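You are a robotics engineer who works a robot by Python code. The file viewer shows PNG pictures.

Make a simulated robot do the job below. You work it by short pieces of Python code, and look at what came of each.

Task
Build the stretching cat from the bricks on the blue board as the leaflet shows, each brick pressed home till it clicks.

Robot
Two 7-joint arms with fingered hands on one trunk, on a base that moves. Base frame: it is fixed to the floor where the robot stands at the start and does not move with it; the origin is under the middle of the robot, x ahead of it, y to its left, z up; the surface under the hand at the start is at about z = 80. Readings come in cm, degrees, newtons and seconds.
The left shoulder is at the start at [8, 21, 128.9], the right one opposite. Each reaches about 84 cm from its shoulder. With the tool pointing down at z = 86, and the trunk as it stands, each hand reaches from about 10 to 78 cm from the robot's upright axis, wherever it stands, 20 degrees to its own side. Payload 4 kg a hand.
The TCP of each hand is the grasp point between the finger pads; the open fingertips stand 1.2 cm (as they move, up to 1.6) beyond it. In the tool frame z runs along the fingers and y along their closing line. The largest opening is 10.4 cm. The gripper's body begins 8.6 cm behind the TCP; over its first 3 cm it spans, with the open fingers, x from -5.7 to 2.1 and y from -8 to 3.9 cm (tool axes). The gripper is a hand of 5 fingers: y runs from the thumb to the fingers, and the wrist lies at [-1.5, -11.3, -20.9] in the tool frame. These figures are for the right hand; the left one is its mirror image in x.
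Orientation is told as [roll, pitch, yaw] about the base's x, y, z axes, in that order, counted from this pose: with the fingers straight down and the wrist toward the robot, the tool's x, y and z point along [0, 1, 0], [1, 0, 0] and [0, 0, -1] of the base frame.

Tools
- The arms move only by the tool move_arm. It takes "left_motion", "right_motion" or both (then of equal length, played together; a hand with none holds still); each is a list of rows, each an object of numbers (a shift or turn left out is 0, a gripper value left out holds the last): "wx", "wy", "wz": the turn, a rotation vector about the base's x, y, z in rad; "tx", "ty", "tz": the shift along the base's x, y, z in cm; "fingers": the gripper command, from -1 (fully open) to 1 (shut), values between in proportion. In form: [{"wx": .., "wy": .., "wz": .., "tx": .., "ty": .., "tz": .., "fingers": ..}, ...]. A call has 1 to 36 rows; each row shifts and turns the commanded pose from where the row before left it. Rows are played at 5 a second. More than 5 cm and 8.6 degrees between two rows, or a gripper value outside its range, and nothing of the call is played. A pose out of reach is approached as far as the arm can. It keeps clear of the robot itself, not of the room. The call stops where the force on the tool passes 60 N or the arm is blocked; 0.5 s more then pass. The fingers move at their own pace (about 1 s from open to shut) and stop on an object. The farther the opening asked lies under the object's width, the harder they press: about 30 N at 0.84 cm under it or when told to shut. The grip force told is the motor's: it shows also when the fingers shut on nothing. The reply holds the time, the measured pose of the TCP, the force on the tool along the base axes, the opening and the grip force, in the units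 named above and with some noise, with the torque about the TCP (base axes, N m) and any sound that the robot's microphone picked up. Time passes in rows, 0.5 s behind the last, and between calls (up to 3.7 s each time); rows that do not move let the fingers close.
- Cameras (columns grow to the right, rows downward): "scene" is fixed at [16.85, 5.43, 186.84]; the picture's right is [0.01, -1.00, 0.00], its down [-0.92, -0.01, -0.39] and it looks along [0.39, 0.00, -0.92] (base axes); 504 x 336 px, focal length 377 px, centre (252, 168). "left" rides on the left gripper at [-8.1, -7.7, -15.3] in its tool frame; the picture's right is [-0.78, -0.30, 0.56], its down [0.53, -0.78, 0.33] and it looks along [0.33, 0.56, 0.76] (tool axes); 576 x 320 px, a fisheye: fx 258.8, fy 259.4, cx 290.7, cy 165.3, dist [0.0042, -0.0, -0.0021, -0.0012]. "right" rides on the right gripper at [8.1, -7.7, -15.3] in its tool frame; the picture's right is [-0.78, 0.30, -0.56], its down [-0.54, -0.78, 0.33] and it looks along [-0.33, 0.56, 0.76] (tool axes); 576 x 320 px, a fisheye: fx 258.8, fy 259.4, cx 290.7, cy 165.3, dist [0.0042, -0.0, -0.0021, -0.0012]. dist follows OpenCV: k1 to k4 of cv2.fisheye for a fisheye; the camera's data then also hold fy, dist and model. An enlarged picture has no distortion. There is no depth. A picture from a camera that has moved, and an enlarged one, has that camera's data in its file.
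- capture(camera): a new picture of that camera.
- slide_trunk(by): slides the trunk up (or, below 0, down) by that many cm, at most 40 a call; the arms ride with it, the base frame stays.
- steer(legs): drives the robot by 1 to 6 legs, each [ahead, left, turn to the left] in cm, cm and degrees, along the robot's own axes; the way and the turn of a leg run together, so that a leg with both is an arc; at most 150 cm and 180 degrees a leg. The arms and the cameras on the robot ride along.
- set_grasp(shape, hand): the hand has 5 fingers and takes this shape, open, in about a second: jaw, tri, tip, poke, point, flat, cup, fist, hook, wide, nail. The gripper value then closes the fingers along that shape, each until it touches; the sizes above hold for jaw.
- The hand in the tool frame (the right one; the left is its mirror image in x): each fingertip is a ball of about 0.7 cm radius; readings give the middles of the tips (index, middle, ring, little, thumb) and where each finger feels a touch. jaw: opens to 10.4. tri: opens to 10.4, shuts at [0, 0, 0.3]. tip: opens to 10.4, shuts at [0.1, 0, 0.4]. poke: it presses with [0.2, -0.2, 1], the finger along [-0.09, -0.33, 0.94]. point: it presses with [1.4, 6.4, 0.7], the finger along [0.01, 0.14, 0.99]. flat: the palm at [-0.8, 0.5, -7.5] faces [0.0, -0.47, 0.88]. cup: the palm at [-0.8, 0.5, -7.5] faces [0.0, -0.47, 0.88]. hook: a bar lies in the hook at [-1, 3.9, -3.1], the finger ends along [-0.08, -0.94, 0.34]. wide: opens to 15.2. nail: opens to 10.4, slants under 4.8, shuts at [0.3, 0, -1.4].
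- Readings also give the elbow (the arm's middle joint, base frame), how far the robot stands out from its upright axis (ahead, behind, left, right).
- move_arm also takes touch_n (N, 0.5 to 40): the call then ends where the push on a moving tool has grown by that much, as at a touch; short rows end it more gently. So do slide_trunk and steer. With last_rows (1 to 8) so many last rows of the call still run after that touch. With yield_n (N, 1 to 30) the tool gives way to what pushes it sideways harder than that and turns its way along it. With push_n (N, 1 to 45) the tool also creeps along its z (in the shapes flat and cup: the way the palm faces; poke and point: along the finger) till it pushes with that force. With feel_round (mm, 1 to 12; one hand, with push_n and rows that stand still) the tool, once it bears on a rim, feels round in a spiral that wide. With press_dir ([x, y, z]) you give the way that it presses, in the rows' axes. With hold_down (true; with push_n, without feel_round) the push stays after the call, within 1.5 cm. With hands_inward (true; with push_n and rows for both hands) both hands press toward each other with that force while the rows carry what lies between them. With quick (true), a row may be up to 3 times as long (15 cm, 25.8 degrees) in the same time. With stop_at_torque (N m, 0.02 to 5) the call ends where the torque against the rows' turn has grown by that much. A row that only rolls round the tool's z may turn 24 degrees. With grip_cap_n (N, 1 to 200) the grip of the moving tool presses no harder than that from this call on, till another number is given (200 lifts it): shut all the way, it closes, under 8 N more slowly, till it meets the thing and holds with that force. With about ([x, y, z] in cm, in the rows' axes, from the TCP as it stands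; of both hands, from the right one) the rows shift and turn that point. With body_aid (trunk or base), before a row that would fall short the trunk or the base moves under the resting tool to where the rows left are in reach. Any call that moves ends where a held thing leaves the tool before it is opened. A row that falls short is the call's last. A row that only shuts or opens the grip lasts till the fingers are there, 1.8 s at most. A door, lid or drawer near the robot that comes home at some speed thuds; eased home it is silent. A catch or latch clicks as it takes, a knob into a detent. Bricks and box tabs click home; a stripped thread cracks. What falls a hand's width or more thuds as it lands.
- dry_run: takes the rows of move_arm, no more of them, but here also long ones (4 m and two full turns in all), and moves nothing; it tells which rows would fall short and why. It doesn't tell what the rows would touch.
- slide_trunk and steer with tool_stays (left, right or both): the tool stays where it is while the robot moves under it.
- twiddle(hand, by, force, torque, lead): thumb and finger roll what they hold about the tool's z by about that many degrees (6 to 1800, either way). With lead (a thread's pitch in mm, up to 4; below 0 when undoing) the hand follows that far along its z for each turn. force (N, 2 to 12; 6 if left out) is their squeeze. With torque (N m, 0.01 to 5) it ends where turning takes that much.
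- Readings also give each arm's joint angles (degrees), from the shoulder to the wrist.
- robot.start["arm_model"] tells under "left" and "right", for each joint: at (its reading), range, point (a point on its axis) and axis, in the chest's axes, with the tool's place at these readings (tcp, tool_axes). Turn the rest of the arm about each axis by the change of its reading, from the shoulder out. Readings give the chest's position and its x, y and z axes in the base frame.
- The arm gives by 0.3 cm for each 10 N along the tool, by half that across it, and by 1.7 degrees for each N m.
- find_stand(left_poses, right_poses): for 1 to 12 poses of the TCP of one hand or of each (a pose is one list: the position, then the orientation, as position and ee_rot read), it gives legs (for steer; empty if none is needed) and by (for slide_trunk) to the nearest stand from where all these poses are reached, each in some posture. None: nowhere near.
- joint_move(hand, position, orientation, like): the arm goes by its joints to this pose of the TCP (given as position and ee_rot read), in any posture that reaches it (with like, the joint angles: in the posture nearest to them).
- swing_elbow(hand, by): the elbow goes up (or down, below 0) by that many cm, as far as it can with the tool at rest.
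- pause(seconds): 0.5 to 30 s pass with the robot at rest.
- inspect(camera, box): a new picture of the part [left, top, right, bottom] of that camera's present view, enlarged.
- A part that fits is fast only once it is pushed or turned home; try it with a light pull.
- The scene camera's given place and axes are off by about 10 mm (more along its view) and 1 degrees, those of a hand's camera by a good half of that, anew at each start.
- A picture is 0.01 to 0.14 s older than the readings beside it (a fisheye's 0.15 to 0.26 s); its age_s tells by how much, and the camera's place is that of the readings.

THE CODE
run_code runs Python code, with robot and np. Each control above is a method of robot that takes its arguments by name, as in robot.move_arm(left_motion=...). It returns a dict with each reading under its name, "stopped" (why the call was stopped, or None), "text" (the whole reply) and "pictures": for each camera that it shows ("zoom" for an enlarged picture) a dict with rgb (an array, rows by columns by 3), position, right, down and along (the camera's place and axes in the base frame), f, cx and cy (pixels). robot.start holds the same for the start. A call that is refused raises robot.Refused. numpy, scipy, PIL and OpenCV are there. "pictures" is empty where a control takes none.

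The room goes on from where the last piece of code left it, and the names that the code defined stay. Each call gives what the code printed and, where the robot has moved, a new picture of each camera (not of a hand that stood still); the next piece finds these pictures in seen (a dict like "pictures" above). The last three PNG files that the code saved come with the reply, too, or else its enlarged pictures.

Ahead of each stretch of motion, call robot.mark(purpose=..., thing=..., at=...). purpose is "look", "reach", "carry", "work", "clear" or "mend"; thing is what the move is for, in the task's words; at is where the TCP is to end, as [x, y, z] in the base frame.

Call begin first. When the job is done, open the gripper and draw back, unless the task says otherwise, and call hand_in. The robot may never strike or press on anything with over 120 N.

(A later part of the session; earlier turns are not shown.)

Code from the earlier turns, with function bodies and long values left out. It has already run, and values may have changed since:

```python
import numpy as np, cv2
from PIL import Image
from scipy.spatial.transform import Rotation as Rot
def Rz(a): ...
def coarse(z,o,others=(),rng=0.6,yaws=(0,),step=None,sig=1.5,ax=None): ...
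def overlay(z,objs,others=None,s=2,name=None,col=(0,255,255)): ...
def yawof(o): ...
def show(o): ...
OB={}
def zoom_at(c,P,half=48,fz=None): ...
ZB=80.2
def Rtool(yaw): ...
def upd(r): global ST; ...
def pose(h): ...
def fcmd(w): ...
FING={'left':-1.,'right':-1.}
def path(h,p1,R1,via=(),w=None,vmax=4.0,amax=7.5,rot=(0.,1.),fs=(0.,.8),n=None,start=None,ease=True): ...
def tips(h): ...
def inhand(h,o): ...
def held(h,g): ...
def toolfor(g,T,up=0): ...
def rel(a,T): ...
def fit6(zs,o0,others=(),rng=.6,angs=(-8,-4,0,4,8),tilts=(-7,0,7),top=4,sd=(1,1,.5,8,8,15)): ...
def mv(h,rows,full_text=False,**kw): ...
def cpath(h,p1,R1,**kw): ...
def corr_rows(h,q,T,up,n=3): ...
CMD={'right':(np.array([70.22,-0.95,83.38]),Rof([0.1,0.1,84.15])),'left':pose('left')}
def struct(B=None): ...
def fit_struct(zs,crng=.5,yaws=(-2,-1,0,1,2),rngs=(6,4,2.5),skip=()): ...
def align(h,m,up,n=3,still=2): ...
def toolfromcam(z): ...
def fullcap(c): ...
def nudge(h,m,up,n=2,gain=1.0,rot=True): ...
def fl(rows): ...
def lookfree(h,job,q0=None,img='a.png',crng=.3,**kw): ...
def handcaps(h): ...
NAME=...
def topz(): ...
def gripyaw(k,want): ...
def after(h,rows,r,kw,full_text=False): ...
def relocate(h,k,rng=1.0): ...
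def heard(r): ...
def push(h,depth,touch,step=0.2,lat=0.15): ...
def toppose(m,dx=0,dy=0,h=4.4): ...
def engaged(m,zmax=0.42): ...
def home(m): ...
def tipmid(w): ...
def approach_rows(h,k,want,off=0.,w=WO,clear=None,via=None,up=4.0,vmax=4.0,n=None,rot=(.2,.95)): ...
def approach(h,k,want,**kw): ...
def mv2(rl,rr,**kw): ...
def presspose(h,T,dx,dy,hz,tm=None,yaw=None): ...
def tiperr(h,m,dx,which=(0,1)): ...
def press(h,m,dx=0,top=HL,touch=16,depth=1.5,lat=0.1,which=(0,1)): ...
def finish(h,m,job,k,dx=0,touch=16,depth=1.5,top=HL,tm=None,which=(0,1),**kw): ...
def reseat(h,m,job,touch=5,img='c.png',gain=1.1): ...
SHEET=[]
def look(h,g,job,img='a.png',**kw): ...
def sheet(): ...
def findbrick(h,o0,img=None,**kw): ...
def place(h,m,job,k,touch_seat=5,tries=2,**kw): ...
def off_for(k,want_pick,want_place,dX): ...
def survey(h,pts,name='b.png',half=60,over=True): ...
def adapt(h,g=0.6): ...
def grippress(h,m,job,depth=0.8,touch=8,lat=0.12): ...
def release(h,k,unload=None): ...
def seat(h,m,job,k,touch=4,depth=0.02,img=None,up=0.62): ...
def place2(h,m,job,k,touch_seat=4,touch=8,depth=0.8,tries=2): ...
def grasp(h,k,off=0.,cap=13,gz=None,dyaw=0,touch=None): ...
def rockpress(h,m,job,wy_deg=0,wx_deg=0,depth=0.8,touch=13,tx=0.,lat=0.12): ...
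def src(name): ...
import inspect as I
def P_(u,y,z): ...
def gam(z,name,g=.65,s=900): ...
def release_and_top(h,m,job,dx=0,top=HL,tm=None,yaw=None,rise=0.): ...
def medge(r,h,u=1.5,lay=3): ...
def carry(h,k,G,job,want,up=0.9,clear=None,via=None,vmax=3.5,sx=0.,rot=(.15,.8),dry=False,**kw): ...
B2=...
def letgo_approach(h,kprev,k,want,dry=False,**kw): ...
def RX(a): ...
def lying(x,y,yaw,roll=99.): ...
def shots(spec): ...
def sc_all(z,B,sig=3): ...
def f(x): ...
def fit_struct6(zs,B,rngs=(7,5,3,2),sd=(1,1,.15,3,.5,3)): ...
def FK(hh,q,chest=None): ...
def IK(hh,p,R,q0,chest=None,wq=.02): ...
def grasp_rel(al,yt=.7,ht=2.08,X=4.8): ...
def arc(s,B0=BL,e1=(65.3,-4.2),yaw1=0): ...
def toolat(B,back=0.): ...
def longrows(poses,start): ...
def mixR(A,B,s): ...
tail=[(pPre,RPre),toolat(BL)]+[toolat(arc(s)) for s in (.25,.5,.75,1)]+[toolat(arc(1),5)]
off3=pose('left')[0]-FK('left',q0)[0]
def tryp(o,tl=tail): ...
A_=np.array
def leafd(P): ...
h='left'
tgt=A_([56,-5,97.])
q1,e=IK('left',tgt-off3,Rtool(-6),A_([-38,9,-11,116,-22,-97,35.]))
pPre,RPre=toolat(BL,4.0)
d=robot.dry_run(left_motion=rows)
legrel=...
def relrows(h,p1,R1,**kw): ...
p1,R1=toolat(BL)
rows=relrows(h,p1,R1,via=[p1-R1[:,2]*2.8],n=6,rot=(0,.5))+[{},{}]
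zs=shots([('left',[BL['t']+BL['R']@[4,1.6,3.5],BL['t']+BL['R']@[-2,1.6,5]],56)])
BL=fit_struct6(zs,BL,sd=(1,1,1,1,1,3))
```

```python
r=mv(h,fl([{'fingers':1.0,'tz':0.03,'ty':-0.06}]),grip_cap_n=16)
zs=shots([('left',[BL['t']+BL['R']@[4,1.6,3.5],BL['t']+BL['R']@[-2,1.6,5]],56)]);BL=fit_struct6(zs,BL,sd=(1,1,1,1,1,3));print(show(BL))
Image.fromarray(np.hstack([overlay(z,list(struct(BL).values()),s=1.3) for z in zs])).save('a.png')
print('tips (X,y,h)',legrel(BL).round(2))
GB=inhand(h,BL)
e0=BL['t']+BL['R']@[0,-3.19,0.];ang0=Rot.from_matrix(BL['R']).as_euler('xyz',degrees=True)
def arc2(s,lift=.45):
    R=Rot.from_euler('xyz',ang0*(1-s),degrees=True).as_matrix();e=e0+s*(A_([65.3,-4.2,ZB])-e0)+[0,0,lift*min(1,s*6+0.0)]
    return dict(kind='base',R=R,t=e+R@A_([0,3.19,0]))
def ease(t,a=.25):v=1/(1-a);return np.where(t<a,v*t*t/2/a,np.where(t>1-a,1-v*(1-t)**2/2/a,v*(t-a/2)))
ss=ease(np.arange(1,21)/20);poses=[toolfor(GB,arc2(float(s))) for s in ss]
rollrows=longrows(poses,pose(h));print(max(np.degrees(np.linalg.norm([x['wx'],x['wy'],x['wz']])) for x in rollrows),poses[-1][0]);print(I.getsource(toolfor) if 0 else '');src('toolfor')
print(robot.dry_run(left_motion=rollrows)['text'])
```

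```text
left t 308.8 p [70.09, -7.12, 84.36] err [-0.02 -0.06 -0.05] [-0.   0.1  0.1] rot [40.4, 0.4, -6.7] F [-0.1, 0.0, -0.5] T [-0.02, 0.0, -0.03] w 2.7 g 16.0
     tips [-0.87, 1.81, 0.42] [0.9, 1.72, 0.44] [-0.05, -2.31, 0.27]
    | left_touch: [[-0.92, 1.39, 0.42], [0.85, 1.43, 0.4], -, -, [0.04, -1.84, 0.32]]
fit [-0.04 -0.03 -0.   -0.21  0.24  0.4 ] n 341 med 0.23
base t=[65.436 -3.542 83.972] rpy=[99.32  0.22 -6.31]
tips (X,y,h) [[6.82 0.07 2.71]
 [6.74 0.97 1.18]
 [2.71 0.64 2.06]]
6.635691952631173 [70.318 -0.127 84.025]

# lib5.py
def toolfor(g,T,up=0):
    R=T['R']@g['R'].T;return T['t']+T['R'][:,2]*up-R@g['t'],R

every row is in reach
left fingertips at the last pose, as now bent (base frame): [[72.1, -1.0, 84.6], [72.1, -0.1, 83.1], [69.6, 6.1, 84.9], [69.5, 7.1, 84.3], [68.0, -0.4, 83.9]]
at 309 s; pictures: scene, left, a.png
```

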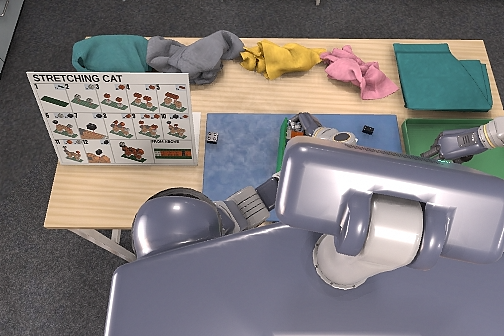

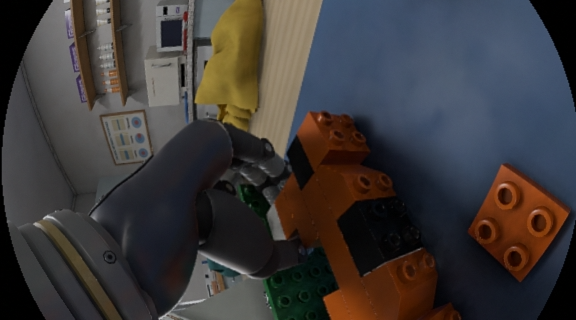

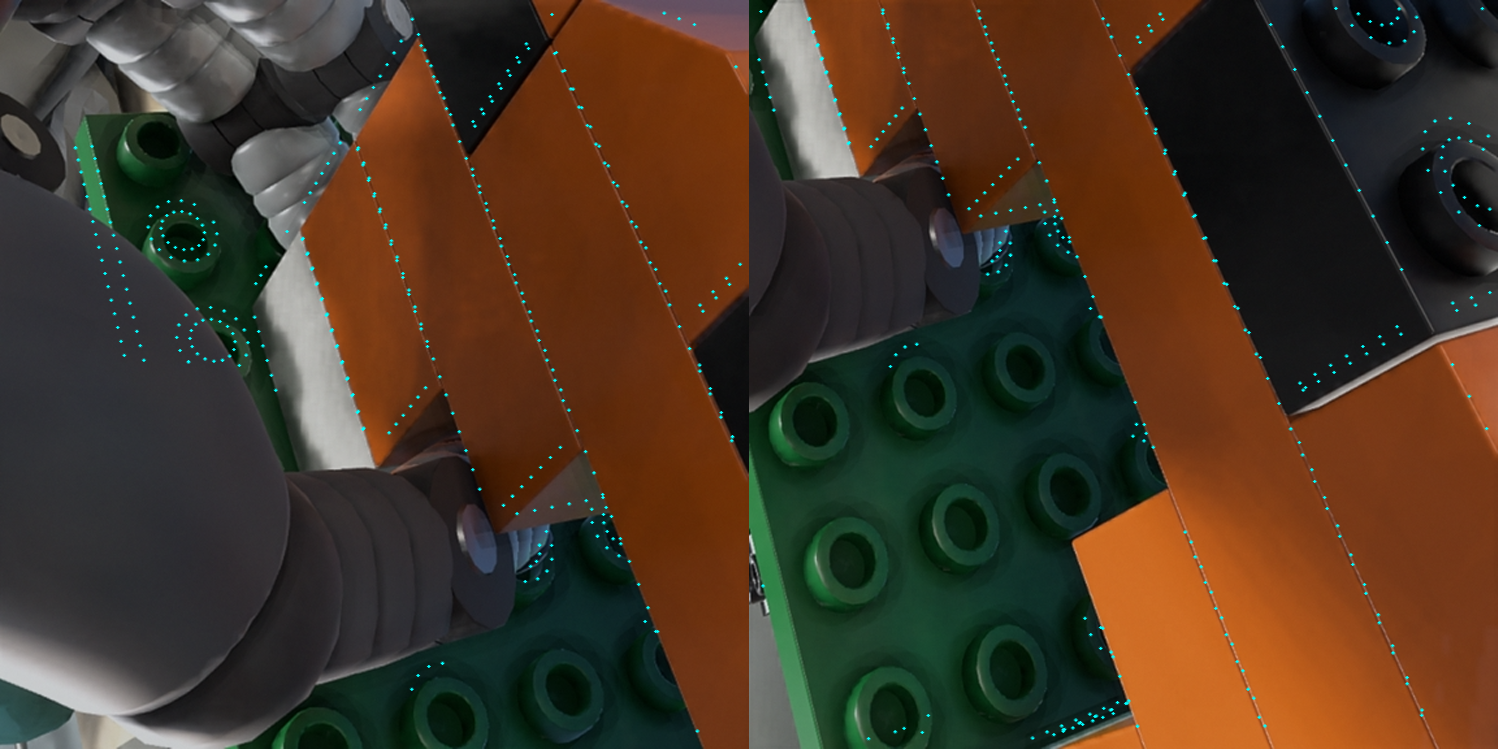

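```python
robot.mark(purpose='mend',thing='tipped cat: roll it upright',at=poses[-1][0].tolist())
r=mv(h,rollrows+[{},{}],touch_n=10)
Bh=held(h,GB);Bh=dict(Bh,t=Bh['t']-Bh['R'][:,0]*0.1)
zs=shots([('left',[Bh['t']+Bh['R']@[4,1.6,3.5],Bh['t']+Bh['R']@[-3,1.6,5]],70)]);Bh=fit_struct6(zs,Bh,sd=(1,1,1,5,5,5),rngs=(14,10,7,5,3,2));print(show(Bh))
Image.fromarray(np.hstack([overlay(z,list(struct(Bh).values()),s=1.3) for z in zs])).save('a.png')
fullcap('right');gam(zoom_at('right',A_([65,-1,85]),50),'b.png',g=.8)
```

```text
left t 313.6 p [70.35, -0.22, 84.11] err [ 0.02 -0.03  0.04] [-0.1  0.2  0. ] rot [-59.0, -0.3, 0.0] F [-0.1, -0.7, -1.5] T [0.01, 0.03, -0.07] w 2.52 g 16.1
     tips [-0.87, 1.81, 0.42] [0.9, 1.72, 0.44] [-0.04, -2.37, 0.09]
    | left_mean force: [-0.32, -0.02, -0.69]
    | left_touch: [[-0.93, 1.31, 0.31], [0.85, 1.3, 0.43], -, -, [0.01, -1.83, 0.28]]
fit [ 0.04  0.14 -0.32  1.57 -0.83 -2.02] n 1349 med 0.17
base t=[65.334 -0.887 80.981] rpy=[ 1.39 -0.81 -1.8 ]
at 314 s; pictures: scene, left, a.png, b.png
```

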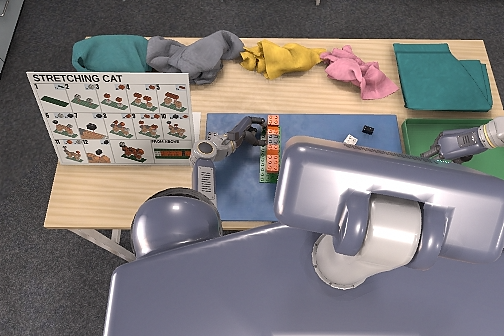

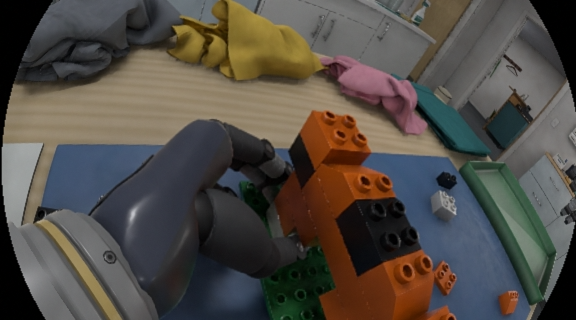

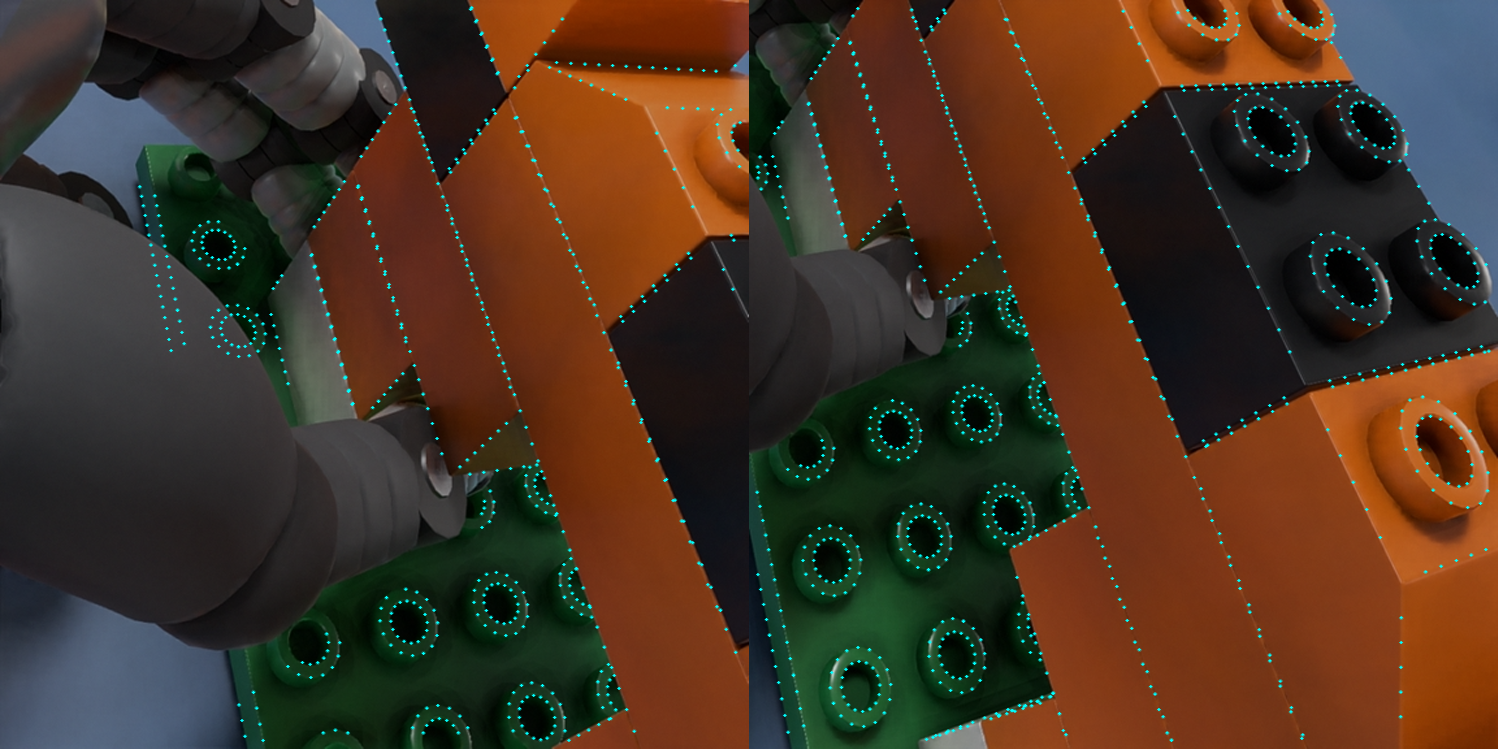

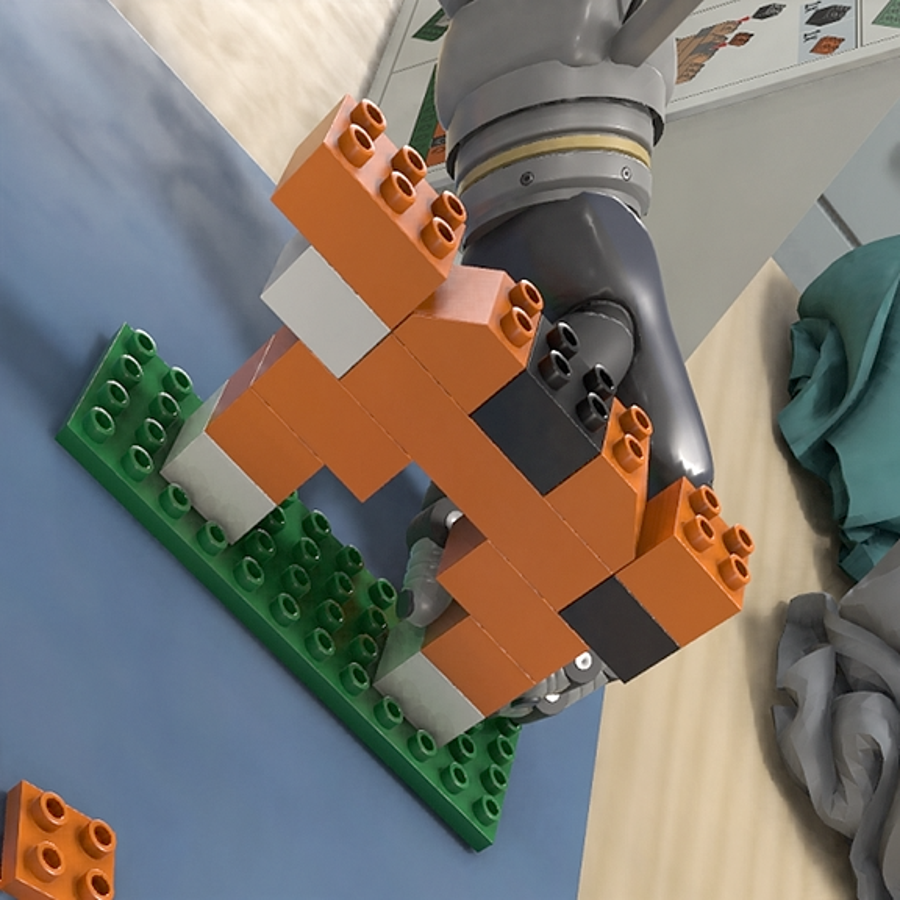

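```python
GB=inhand(h,Bh);Bt=dict(kind='base',t=A_([65.33,-0.95,ZB]),R=Rz(0))
p1,R1=toolfor(GB,Bt,-0.08);print(p1-pose(h)[0])
r=mv(h,relrows(h,p1,R1,n=3)+[{}],touch_n=5)
robot.mark(purpose='clear',thing='the cat, standing again',at=A_([47,27,96]).tolist())
r=mv(h,[{'fingers':float(fcmd(5.0))}])
zs=shots([('left',[Bt['t']+[4,1.6,3.5],Bt['t']+[-3,1.6,5]],70)]);Bh=fit_struct6(zs,Bt,sd=(1,1,1,5,5,5),rngs=(14,10,7,5,3,2));print(show(Bh))
print('tips (X,y,h)',legrel(Bh).round(2))
Image.fromarray(np.hstack([overlay(z,list(struct(Bh).values()),s=1.3) for z in zs])).save('a.png')
pl0,Rl0=CMD[h];Rpark=Rz(-25)@RX(-35)@Rtool(0);pParkL=A_([47,27,96.])
rows=cpath(h,pl0-Rl0[:,2]*3.5,Rl0,n=3,ease=False)
rowsB=path(h,pParkL,Rpark,start=(pl0-Rl0[:,2]*3.5,Rl0),via=[pl0-Rl0[:,2]*7+[-1,0,.5]],rot=(.3,1))
print(robot.dry_run(left_motion=rows+rowsB)['text'])
```

```text
[ 0.013  0.163 -0.39 ]
  left t 314.6 p [70.37, -0.09, 83.84] err [ 0.03 -0.06  0.16] [ 0.1 -0.1 -0.2] rot [-60.2, 0.3, 1.6] F [-0.1, 0.3, 0.6] T [0.02, -0.06, -0.03] w 2.52 g 15.7
     tips [-0.87, 1.81, 0.42] [0.9, 1.72, 0.44] [-0.04, -2.37, 0.09]
    | left_touch: [[-0.79, 1.35, 0.44], [0.96, 1.35, 0.43], -, -, [0.0, -1.82, 0.32]]
  left t 316.2 p [70.35, -0.08, 83.79] err [ 0.01 -0.05  0.11] [ 0.2  0.1 -0.2] rot [-60.0, 0.5, 1.6] F [-0.2, 0.3, 0.1] T [0.05, 0.0, 0.02] w 4.99 g 0.0
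     tips [-0.93, 3.16, 0.33] [0.93, 3.19, 0.41] [0.03, -3.34, 0.4]
    | left_mean force: [0.08, -0.08, 0.42]
fit [-0.01 -0.19 -0.05 -0.69 -1.19 -0.91] n 433 med 0.23
base t=[65.407 -1.189 80.717] rpy=[-0.69 -1.19 -0.91]
tips (X,y,h) [[8.16 0.35 2.91]
 [8.1  1.23 1.27]
 [1.62 0.49 2.22]]
every row is in reach
left fingertips at the last pose, as now bent (base frame): [[49.5, 24.8, 96.2], [50.1, 26.1, 95.2], [48.6, 32.0, 99.1], [49.0, 33.2, 99.0], [43.9, 28.2, 95.8]]
at 316 s; pictures: scene, left, a.png
```

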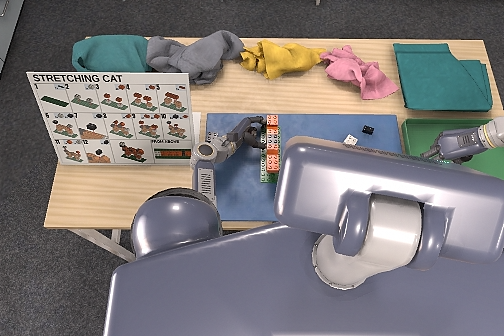

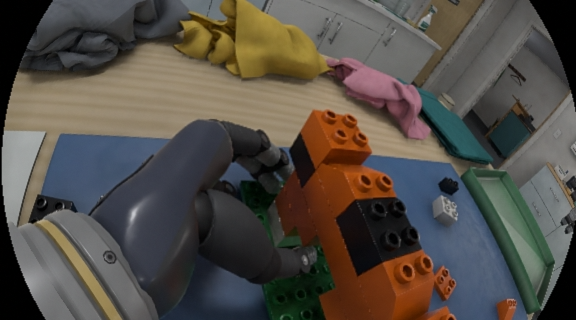

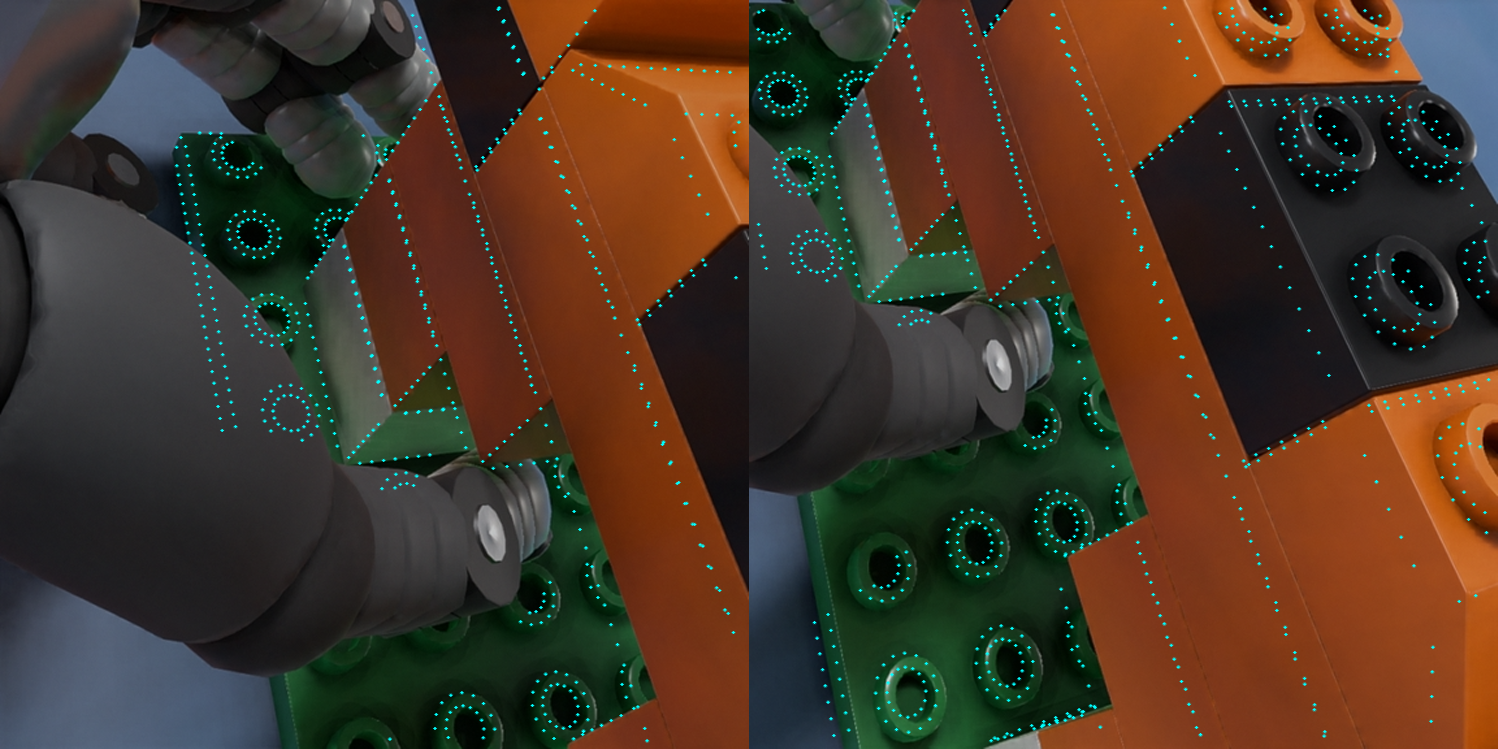

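```python
def mv2(L,R,**kw):
    n=max(len(L),len(R));L=fl(L)+[{}]*(n-len(L));R=fl(R)+[{}]*(n-len(R))
    d=robot.dry_run(left_motion=L,right_motion=R)
    if not d['text'].startswith('every'):print(d['text']);return None
    r=upd(robot.move_arm(left_motion=L,right_motion=R,**kw));after('left',L,r,kw);after('right',R,r,kw);return r
q,info,z=findbrick('right',OB['PL'],rng=1.0,yaws=(-6,-3,0,3,6));print(q['t']-OB['PL']['t'])
if info and info['inl']>.6 and np.linalg.norm(q['t']-OB['PL']['t'])<1:OB['PL']=dict(q,t=np.r_[q['t'][:2],ZB])
rowsL=[dict(tx=x['tx']*f,ty=x['ty']*f,tz=x['tz']*f) for x,f in zip(rows,(.5,1.1,1.4))]+rowsB
rowsR,g=approach_rows('right','PL',105,up=2.6,via=[A_([60.3,-22,89.5])],vmax=3.0,rot=(0,.8))
robot.mark(purpose='reach',thing=NAME['P'],at=g.tolist())
r=mv2(rowsL,[{}]*3+rowsR)
h='right';SHEET.clear();ok=relocate(h,'PL');print(ok,show(OB['PL']))
```

```text
found pl t=[ 60.542 -18.403  80.763] rpy=[ 0.    0.   15.02] 0.51 {'inl': 0.95, 'n': 196, 'mad': 0.22}
[ 0.051 -0.199 -0.   ]
  left t 322.3 p [47.03, 26.94, 96.0] err [ 0.03 -0.06 -0.  ] [ 0.1  0.  -0. ] rot [-34.9, 0.1, -25.0] F [0.2, -0.7, 0.0] T [0.0, -0.01, 0.0] w 5.01 g 0.1
     tips [-0.93, 3.16, 0.33] [0.93, 3.19, 0.41] [0.03, -3.34, 0.4]
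  right t 322.3 p [60.67, -18.48, 85.11] err [ 0.13 -0.08 -0.05] [-0.2  0.1 -0. ] rot [0.2, 0.2, 105.0] F [-0.2, -0.6, 0.2] T [-0.03, 0.0, -0.02] w 4.7 g 0.1
     tips [0.72, 3.11, 0.38] [-0.92, 2.99, 0.44] [0.09, -3.19, 0.32]
found pl t=[ 60.525 -18.378  80.763] rpy=[ 0.   -0.   15.21] 0.65 {'inl': 0.81, 'n': 198, 'mad': 0.49}
moved by [-0.02  0.03  0.  ] 0.2
True pl t=[ 60.537 -18.396  80.763] rpy=[ 0.   -0.   15.21]
at 322 s; pictures: scene, right, left, a.png
```

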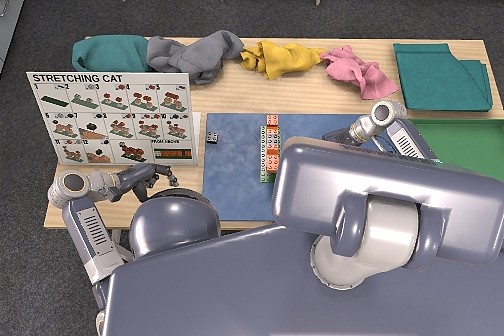

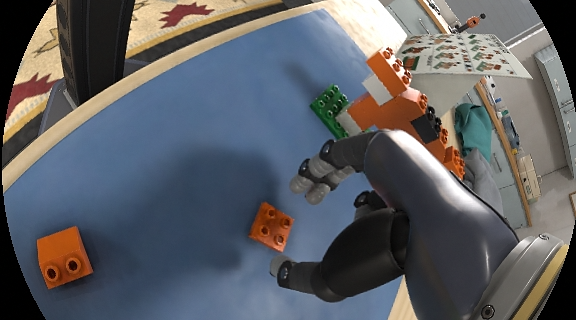

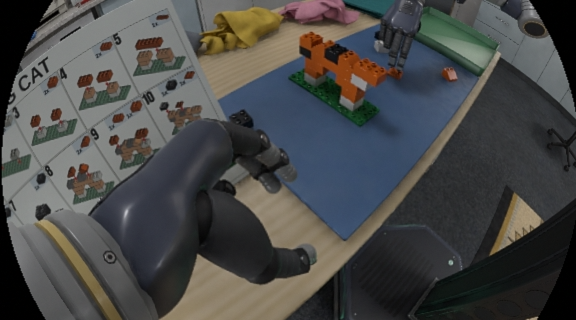

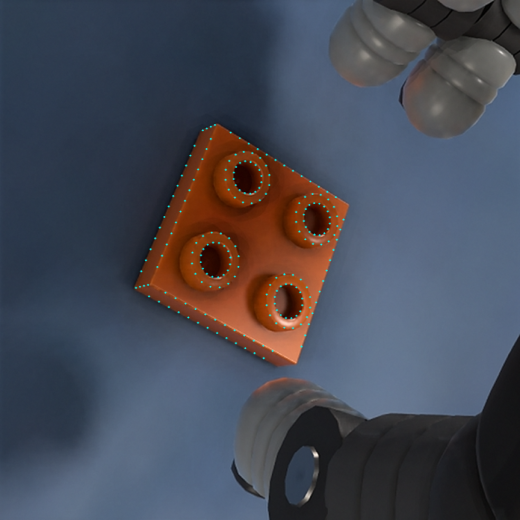

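```python
OB['B']=dict(kind='base',t=A_([65.33,-1.0,ZB]),R=Rz(0))
OB['B']=survey('right',[P_(9.5,-1.6,4),P_(8.5,-1.6,8)],name='a.png',half=36);print(show(OB['B']))
B2=survey('left',[P_(3,1.6,6),P_(8.5,1.6,5.5)],name='b.png',half=30);print(show(B2))
gam(zoom_at('left',P_(2.4,1.6,8.0),16),'c.png')
```

```text
Traceback (most recent call last):
  File "code120", line 2, in <module>
    OB['B']=survey('right',[P_(9.5,-1.6,4),P_(8.5,-1.6,8)],name='a.png',half=36);print(show(OB['B']))
            ~~~~~~^^^^^^^^^^^^^^^^^^^^^^^^^^^^^^^^^^^^^^^^^^^^^^^^^^^^^^^^^^^^^^
  File "code65", line 9, in survey
    B=fit_struct(zs,crng=.4);S_=struct(B);register([(z,z['present']) for z in zs],nm,crng=0,objs=S_,sd=(.2,.2,.2,.15,.15,.15),rngs=(5,3,2,2))
ValueError: need at least one array to concatenate
at 322 s; pictures: 713_zoom.png, 714_zoom.png
```

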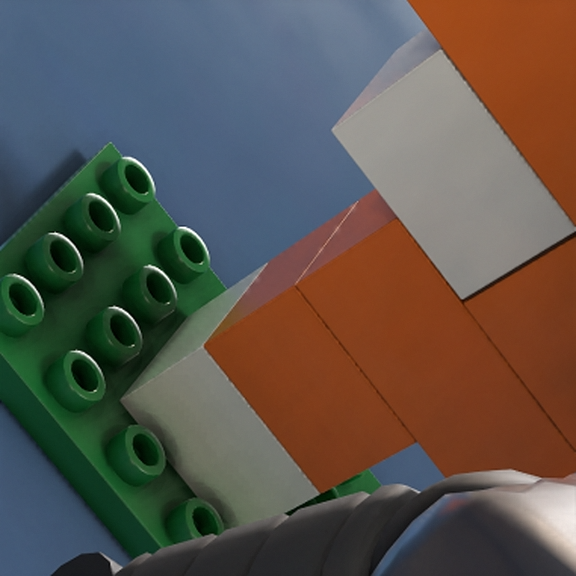

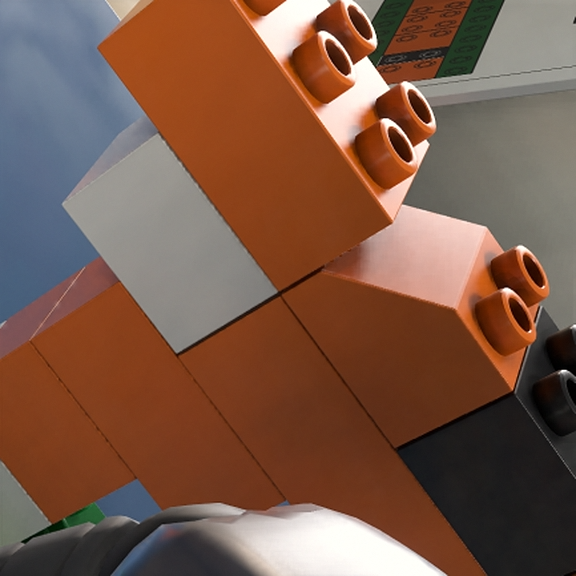

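```python
zs=shots([('left',[A_([65.3,-1,84])],56)])
Bq=OB['B'];q,sc=coarse(zs[0],Bq,list(struct(Bq).values()),rng=1.0,yaws=(-4,-3,-2,-1,0,1,2,3,4),sig=2.0);print(show(q),sc)
Bq=fit_struct6(zs,q,sd=(1,1,.02,.1,.1,5));print(show(Bq))
OB['B']=dict(kind='base',t=np.r_[Bq['t'][:2],ZB],R=Rz(yawof(Bq)))
zs2=shots([('right',[P_(9,-1.6,6)],60)]);Bq2=fit_struct6(zs2,OB['B'],sd=(1,1,.05,.1,.1,5),rngs=(12,8,5,3,2));print(show(Bq2))
Image.fromarray(np.hstack([overlay(zs[0],list(struct(Bq).values()),s=1.4),overlay(zs2[0],list(struct(Bq2).values()),s=1.4)])).save('a.png')
gam(zoom_at('left',P_(2.4,1.6,8.0),16),'c.png')
```

```text
base t=[65.424 -1.234 80.763] rpy=[ 0.  0. -1.] 0.4413467128473001
fit [ 0.05 -0.06  0.01  0.05 -0.06  0.46] n 2280 med 0.29
base t=[65.474 -1.292 80.777] rpy=[ 0.05 -0.06 -0.54]
fit [-0.2   0.22  0.1  -0.02  0.03 -0.11] n 1264 med 0.19
base t=[65.271 -1.073 80.867] rpy=[-0.02  0.03 -0.65]
at 322 s; pictures: a.png, c.png
```

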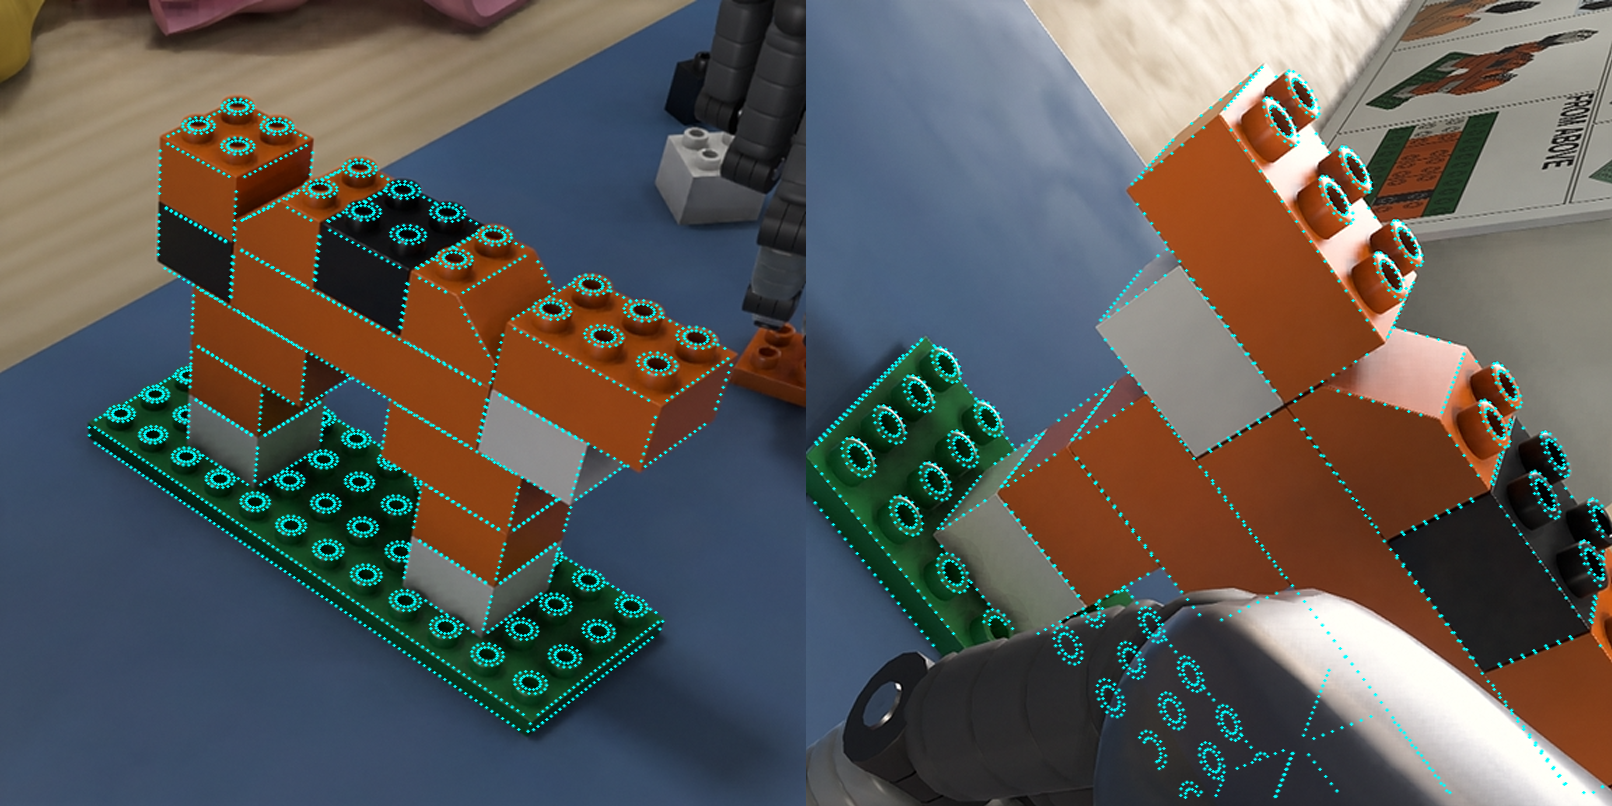

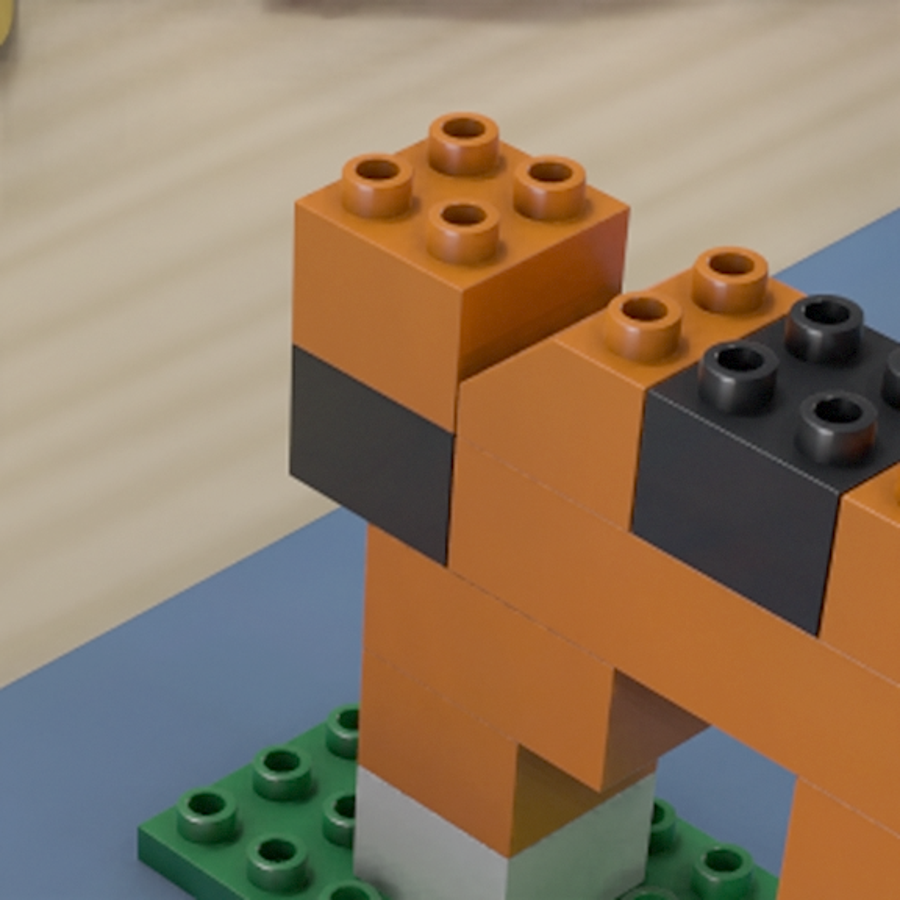

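```python
OB['B']=dict(kind='base',t=A_([65.3,-1.12,ZB]),R=Rz(-0.6))
gam(zoom_at('right',P_(7.8,-1.6,8.0),24),'a.png',s=1100);gam(zoom_at('left',P_(8,1.6,8.0),16),'b.png',s=1100)
```

```text
at 322 s; pictures: a.png, b.png
```

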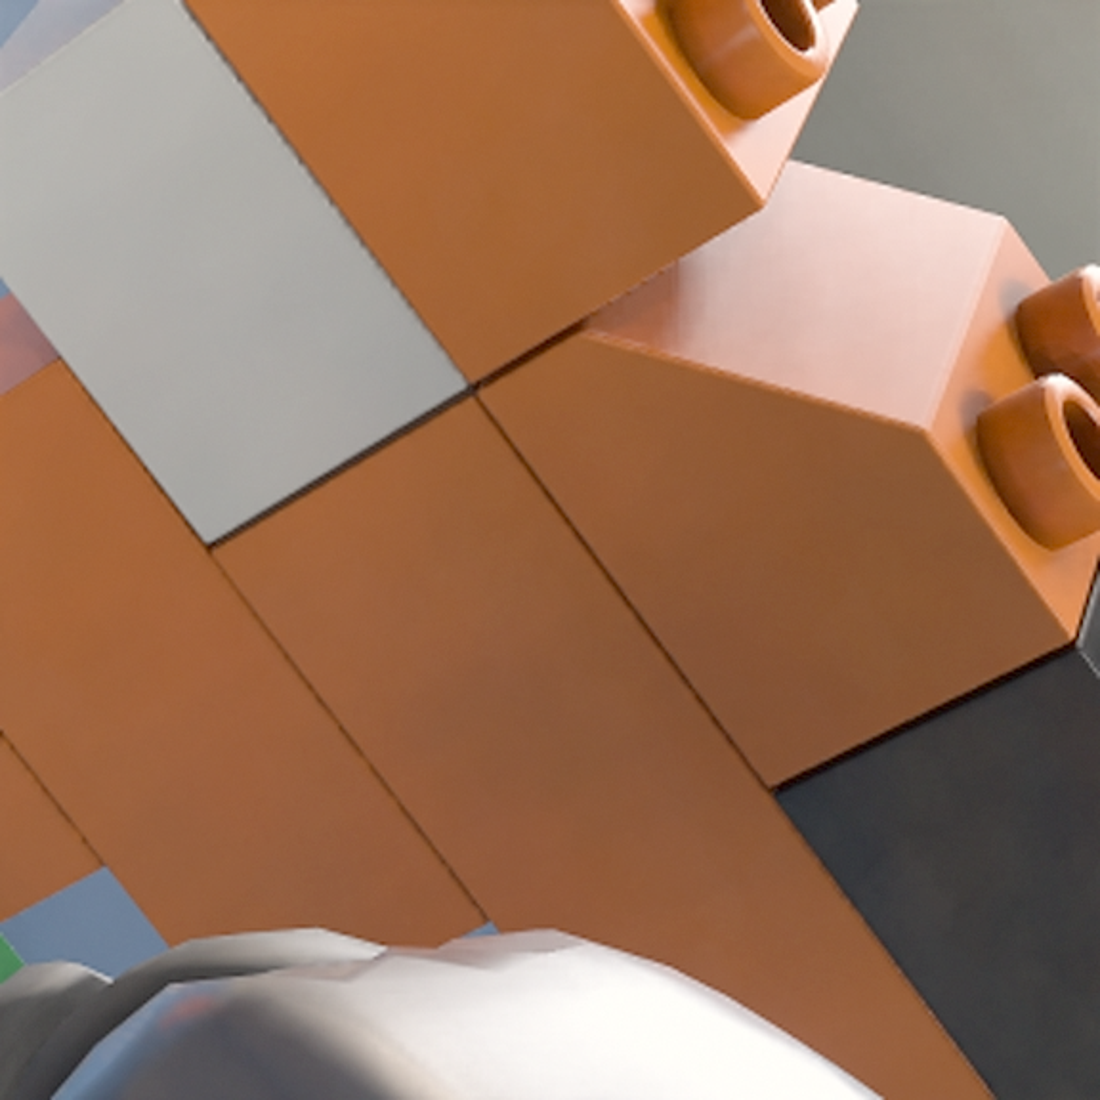

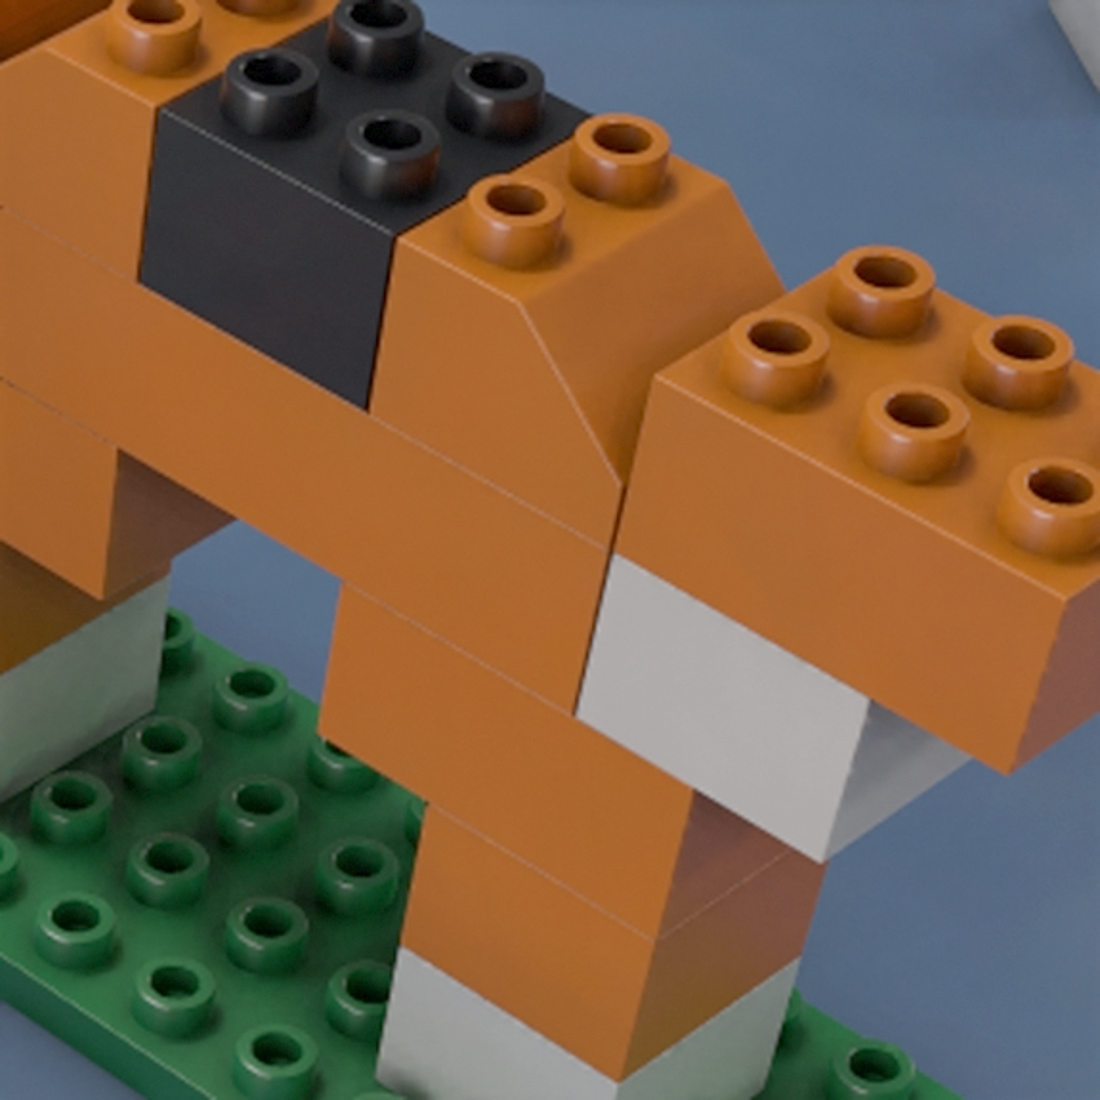

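```python
h='right';k='PL';job=('pl',5.5,5,0);adapt(h,0.6)
o=OB[k];y=gripyaw(k,105);Rg_=Rtool(y);g=o['t']+[0,0,0.9]+Rg_[:,1]*0.15
robot.mark(purpose='reach',thing=NAME['P'],at=g.tolist())
r=mv(h,cpath(h,g,Rg_,via=[g+[0,0,2.2]],n=5,rot=(0,.5))+[{},{},{}],touch_n=7)
print((tips(h)[[0,1,4]]-o['t'])@o['R'])
fullcap(h);gam(zoom_at(h,o['t'],50),'a.png')
```

```text
right t 324.4 p [60.52, -18.19, 82.1] err [0.02 0.06 0.05] [0.2 0.1 0.3] rot [0.1, -0.2, 105.5] F [0.4, -0.6, 1.6] T [-0.03, 0.01, -0.01] w 4.66 g 0.1
     tips [0.9, 3.1, 0.41] [-0.92, 2.99, 0.44] [0.0, -3.08, 0.3]
    | right_touch: [-, -, -, -, [0.5, -3.45, 1.2]]
    | stopped in row 6 (right hand): the force on the tool changed by as much as was asked; the commanded pose now lies on the row's line, as far along as the tool got
[[-0.879  3.3    0.939]
 [ 0.941  3.199  0.906]
 [ 0.053 -2.876  1.026]]
at 324 s; pictures: scene, right, a.png
```

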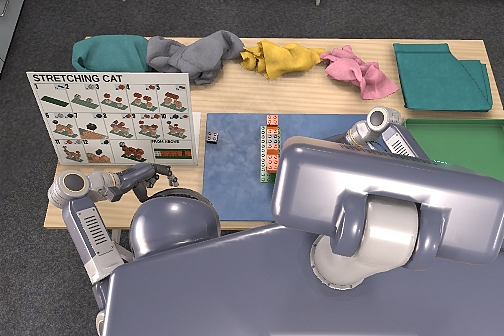

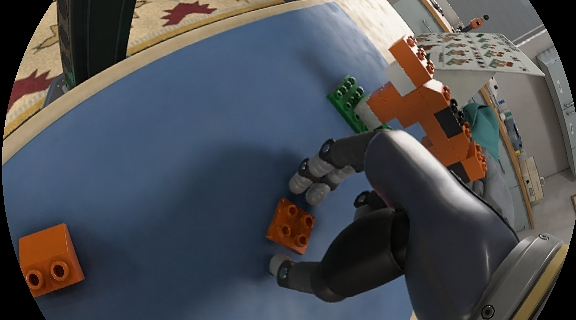

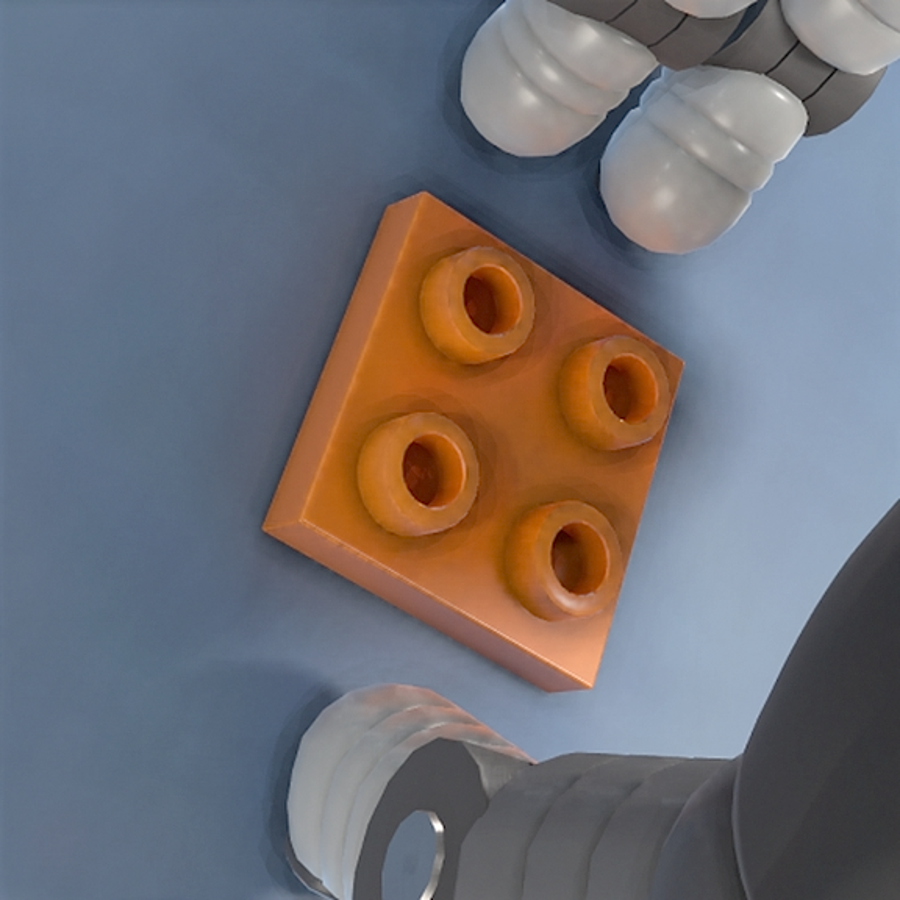

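```python
adapt(h,0.0)
r=mv(h,[{'tz':0.6},{'tz':0.6}])
r=upd(robot.set_grasp(shape='nail',hand='right'));FING[h]=-1.;print(r['right_fingertips'],r['right_gripper_width'],r['right_position'])
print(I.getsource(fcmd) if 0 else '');src('fcmd')
r=mv(h,[{'fingers':float(fcmd(4.3))}]);print(r['right_fingertips'])
print((tips(h)[[0,1,4]]-o['t'])@o['R'])
fullcap(h);gam(zoom_at(h,o['t']+[0,0,1],60),'a.png');fullcap('left');gam(zoom_at('left',o['t']+[0,0,2],24),'b.png')
```

```text
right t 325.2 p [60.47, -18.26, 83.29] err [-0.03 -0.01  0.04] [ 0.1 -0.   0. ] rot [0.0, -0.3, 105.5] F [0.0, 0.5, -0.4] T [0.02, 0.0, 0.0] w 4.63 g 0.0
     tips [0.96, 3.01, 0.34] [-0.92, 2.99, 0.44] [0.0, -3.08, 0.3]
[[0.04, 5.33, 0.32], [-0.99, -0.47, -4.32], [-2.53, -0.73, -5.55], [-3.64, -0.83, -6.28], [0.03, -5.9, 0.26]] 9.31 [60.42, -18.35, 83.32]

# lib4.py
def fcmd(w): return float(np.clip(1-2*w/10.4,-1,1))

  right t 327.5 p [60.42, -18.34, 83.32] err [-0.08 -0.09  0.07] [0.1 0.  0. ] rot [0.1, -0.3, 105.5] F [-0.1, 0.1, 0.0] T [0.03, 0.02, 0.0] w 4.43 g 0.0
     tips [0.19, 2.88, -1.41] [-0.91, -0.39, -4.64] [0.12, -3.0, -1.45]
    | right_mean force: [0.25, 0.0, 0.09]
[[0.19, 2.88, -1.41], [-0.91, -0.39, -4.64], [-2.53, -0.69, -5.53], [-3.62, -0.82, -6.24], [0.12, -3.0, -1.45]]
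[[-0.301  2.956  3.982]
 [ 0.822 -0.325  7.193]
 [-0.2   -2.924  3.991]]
at 328 s; pictures: scene, right, a.png, b.png
```

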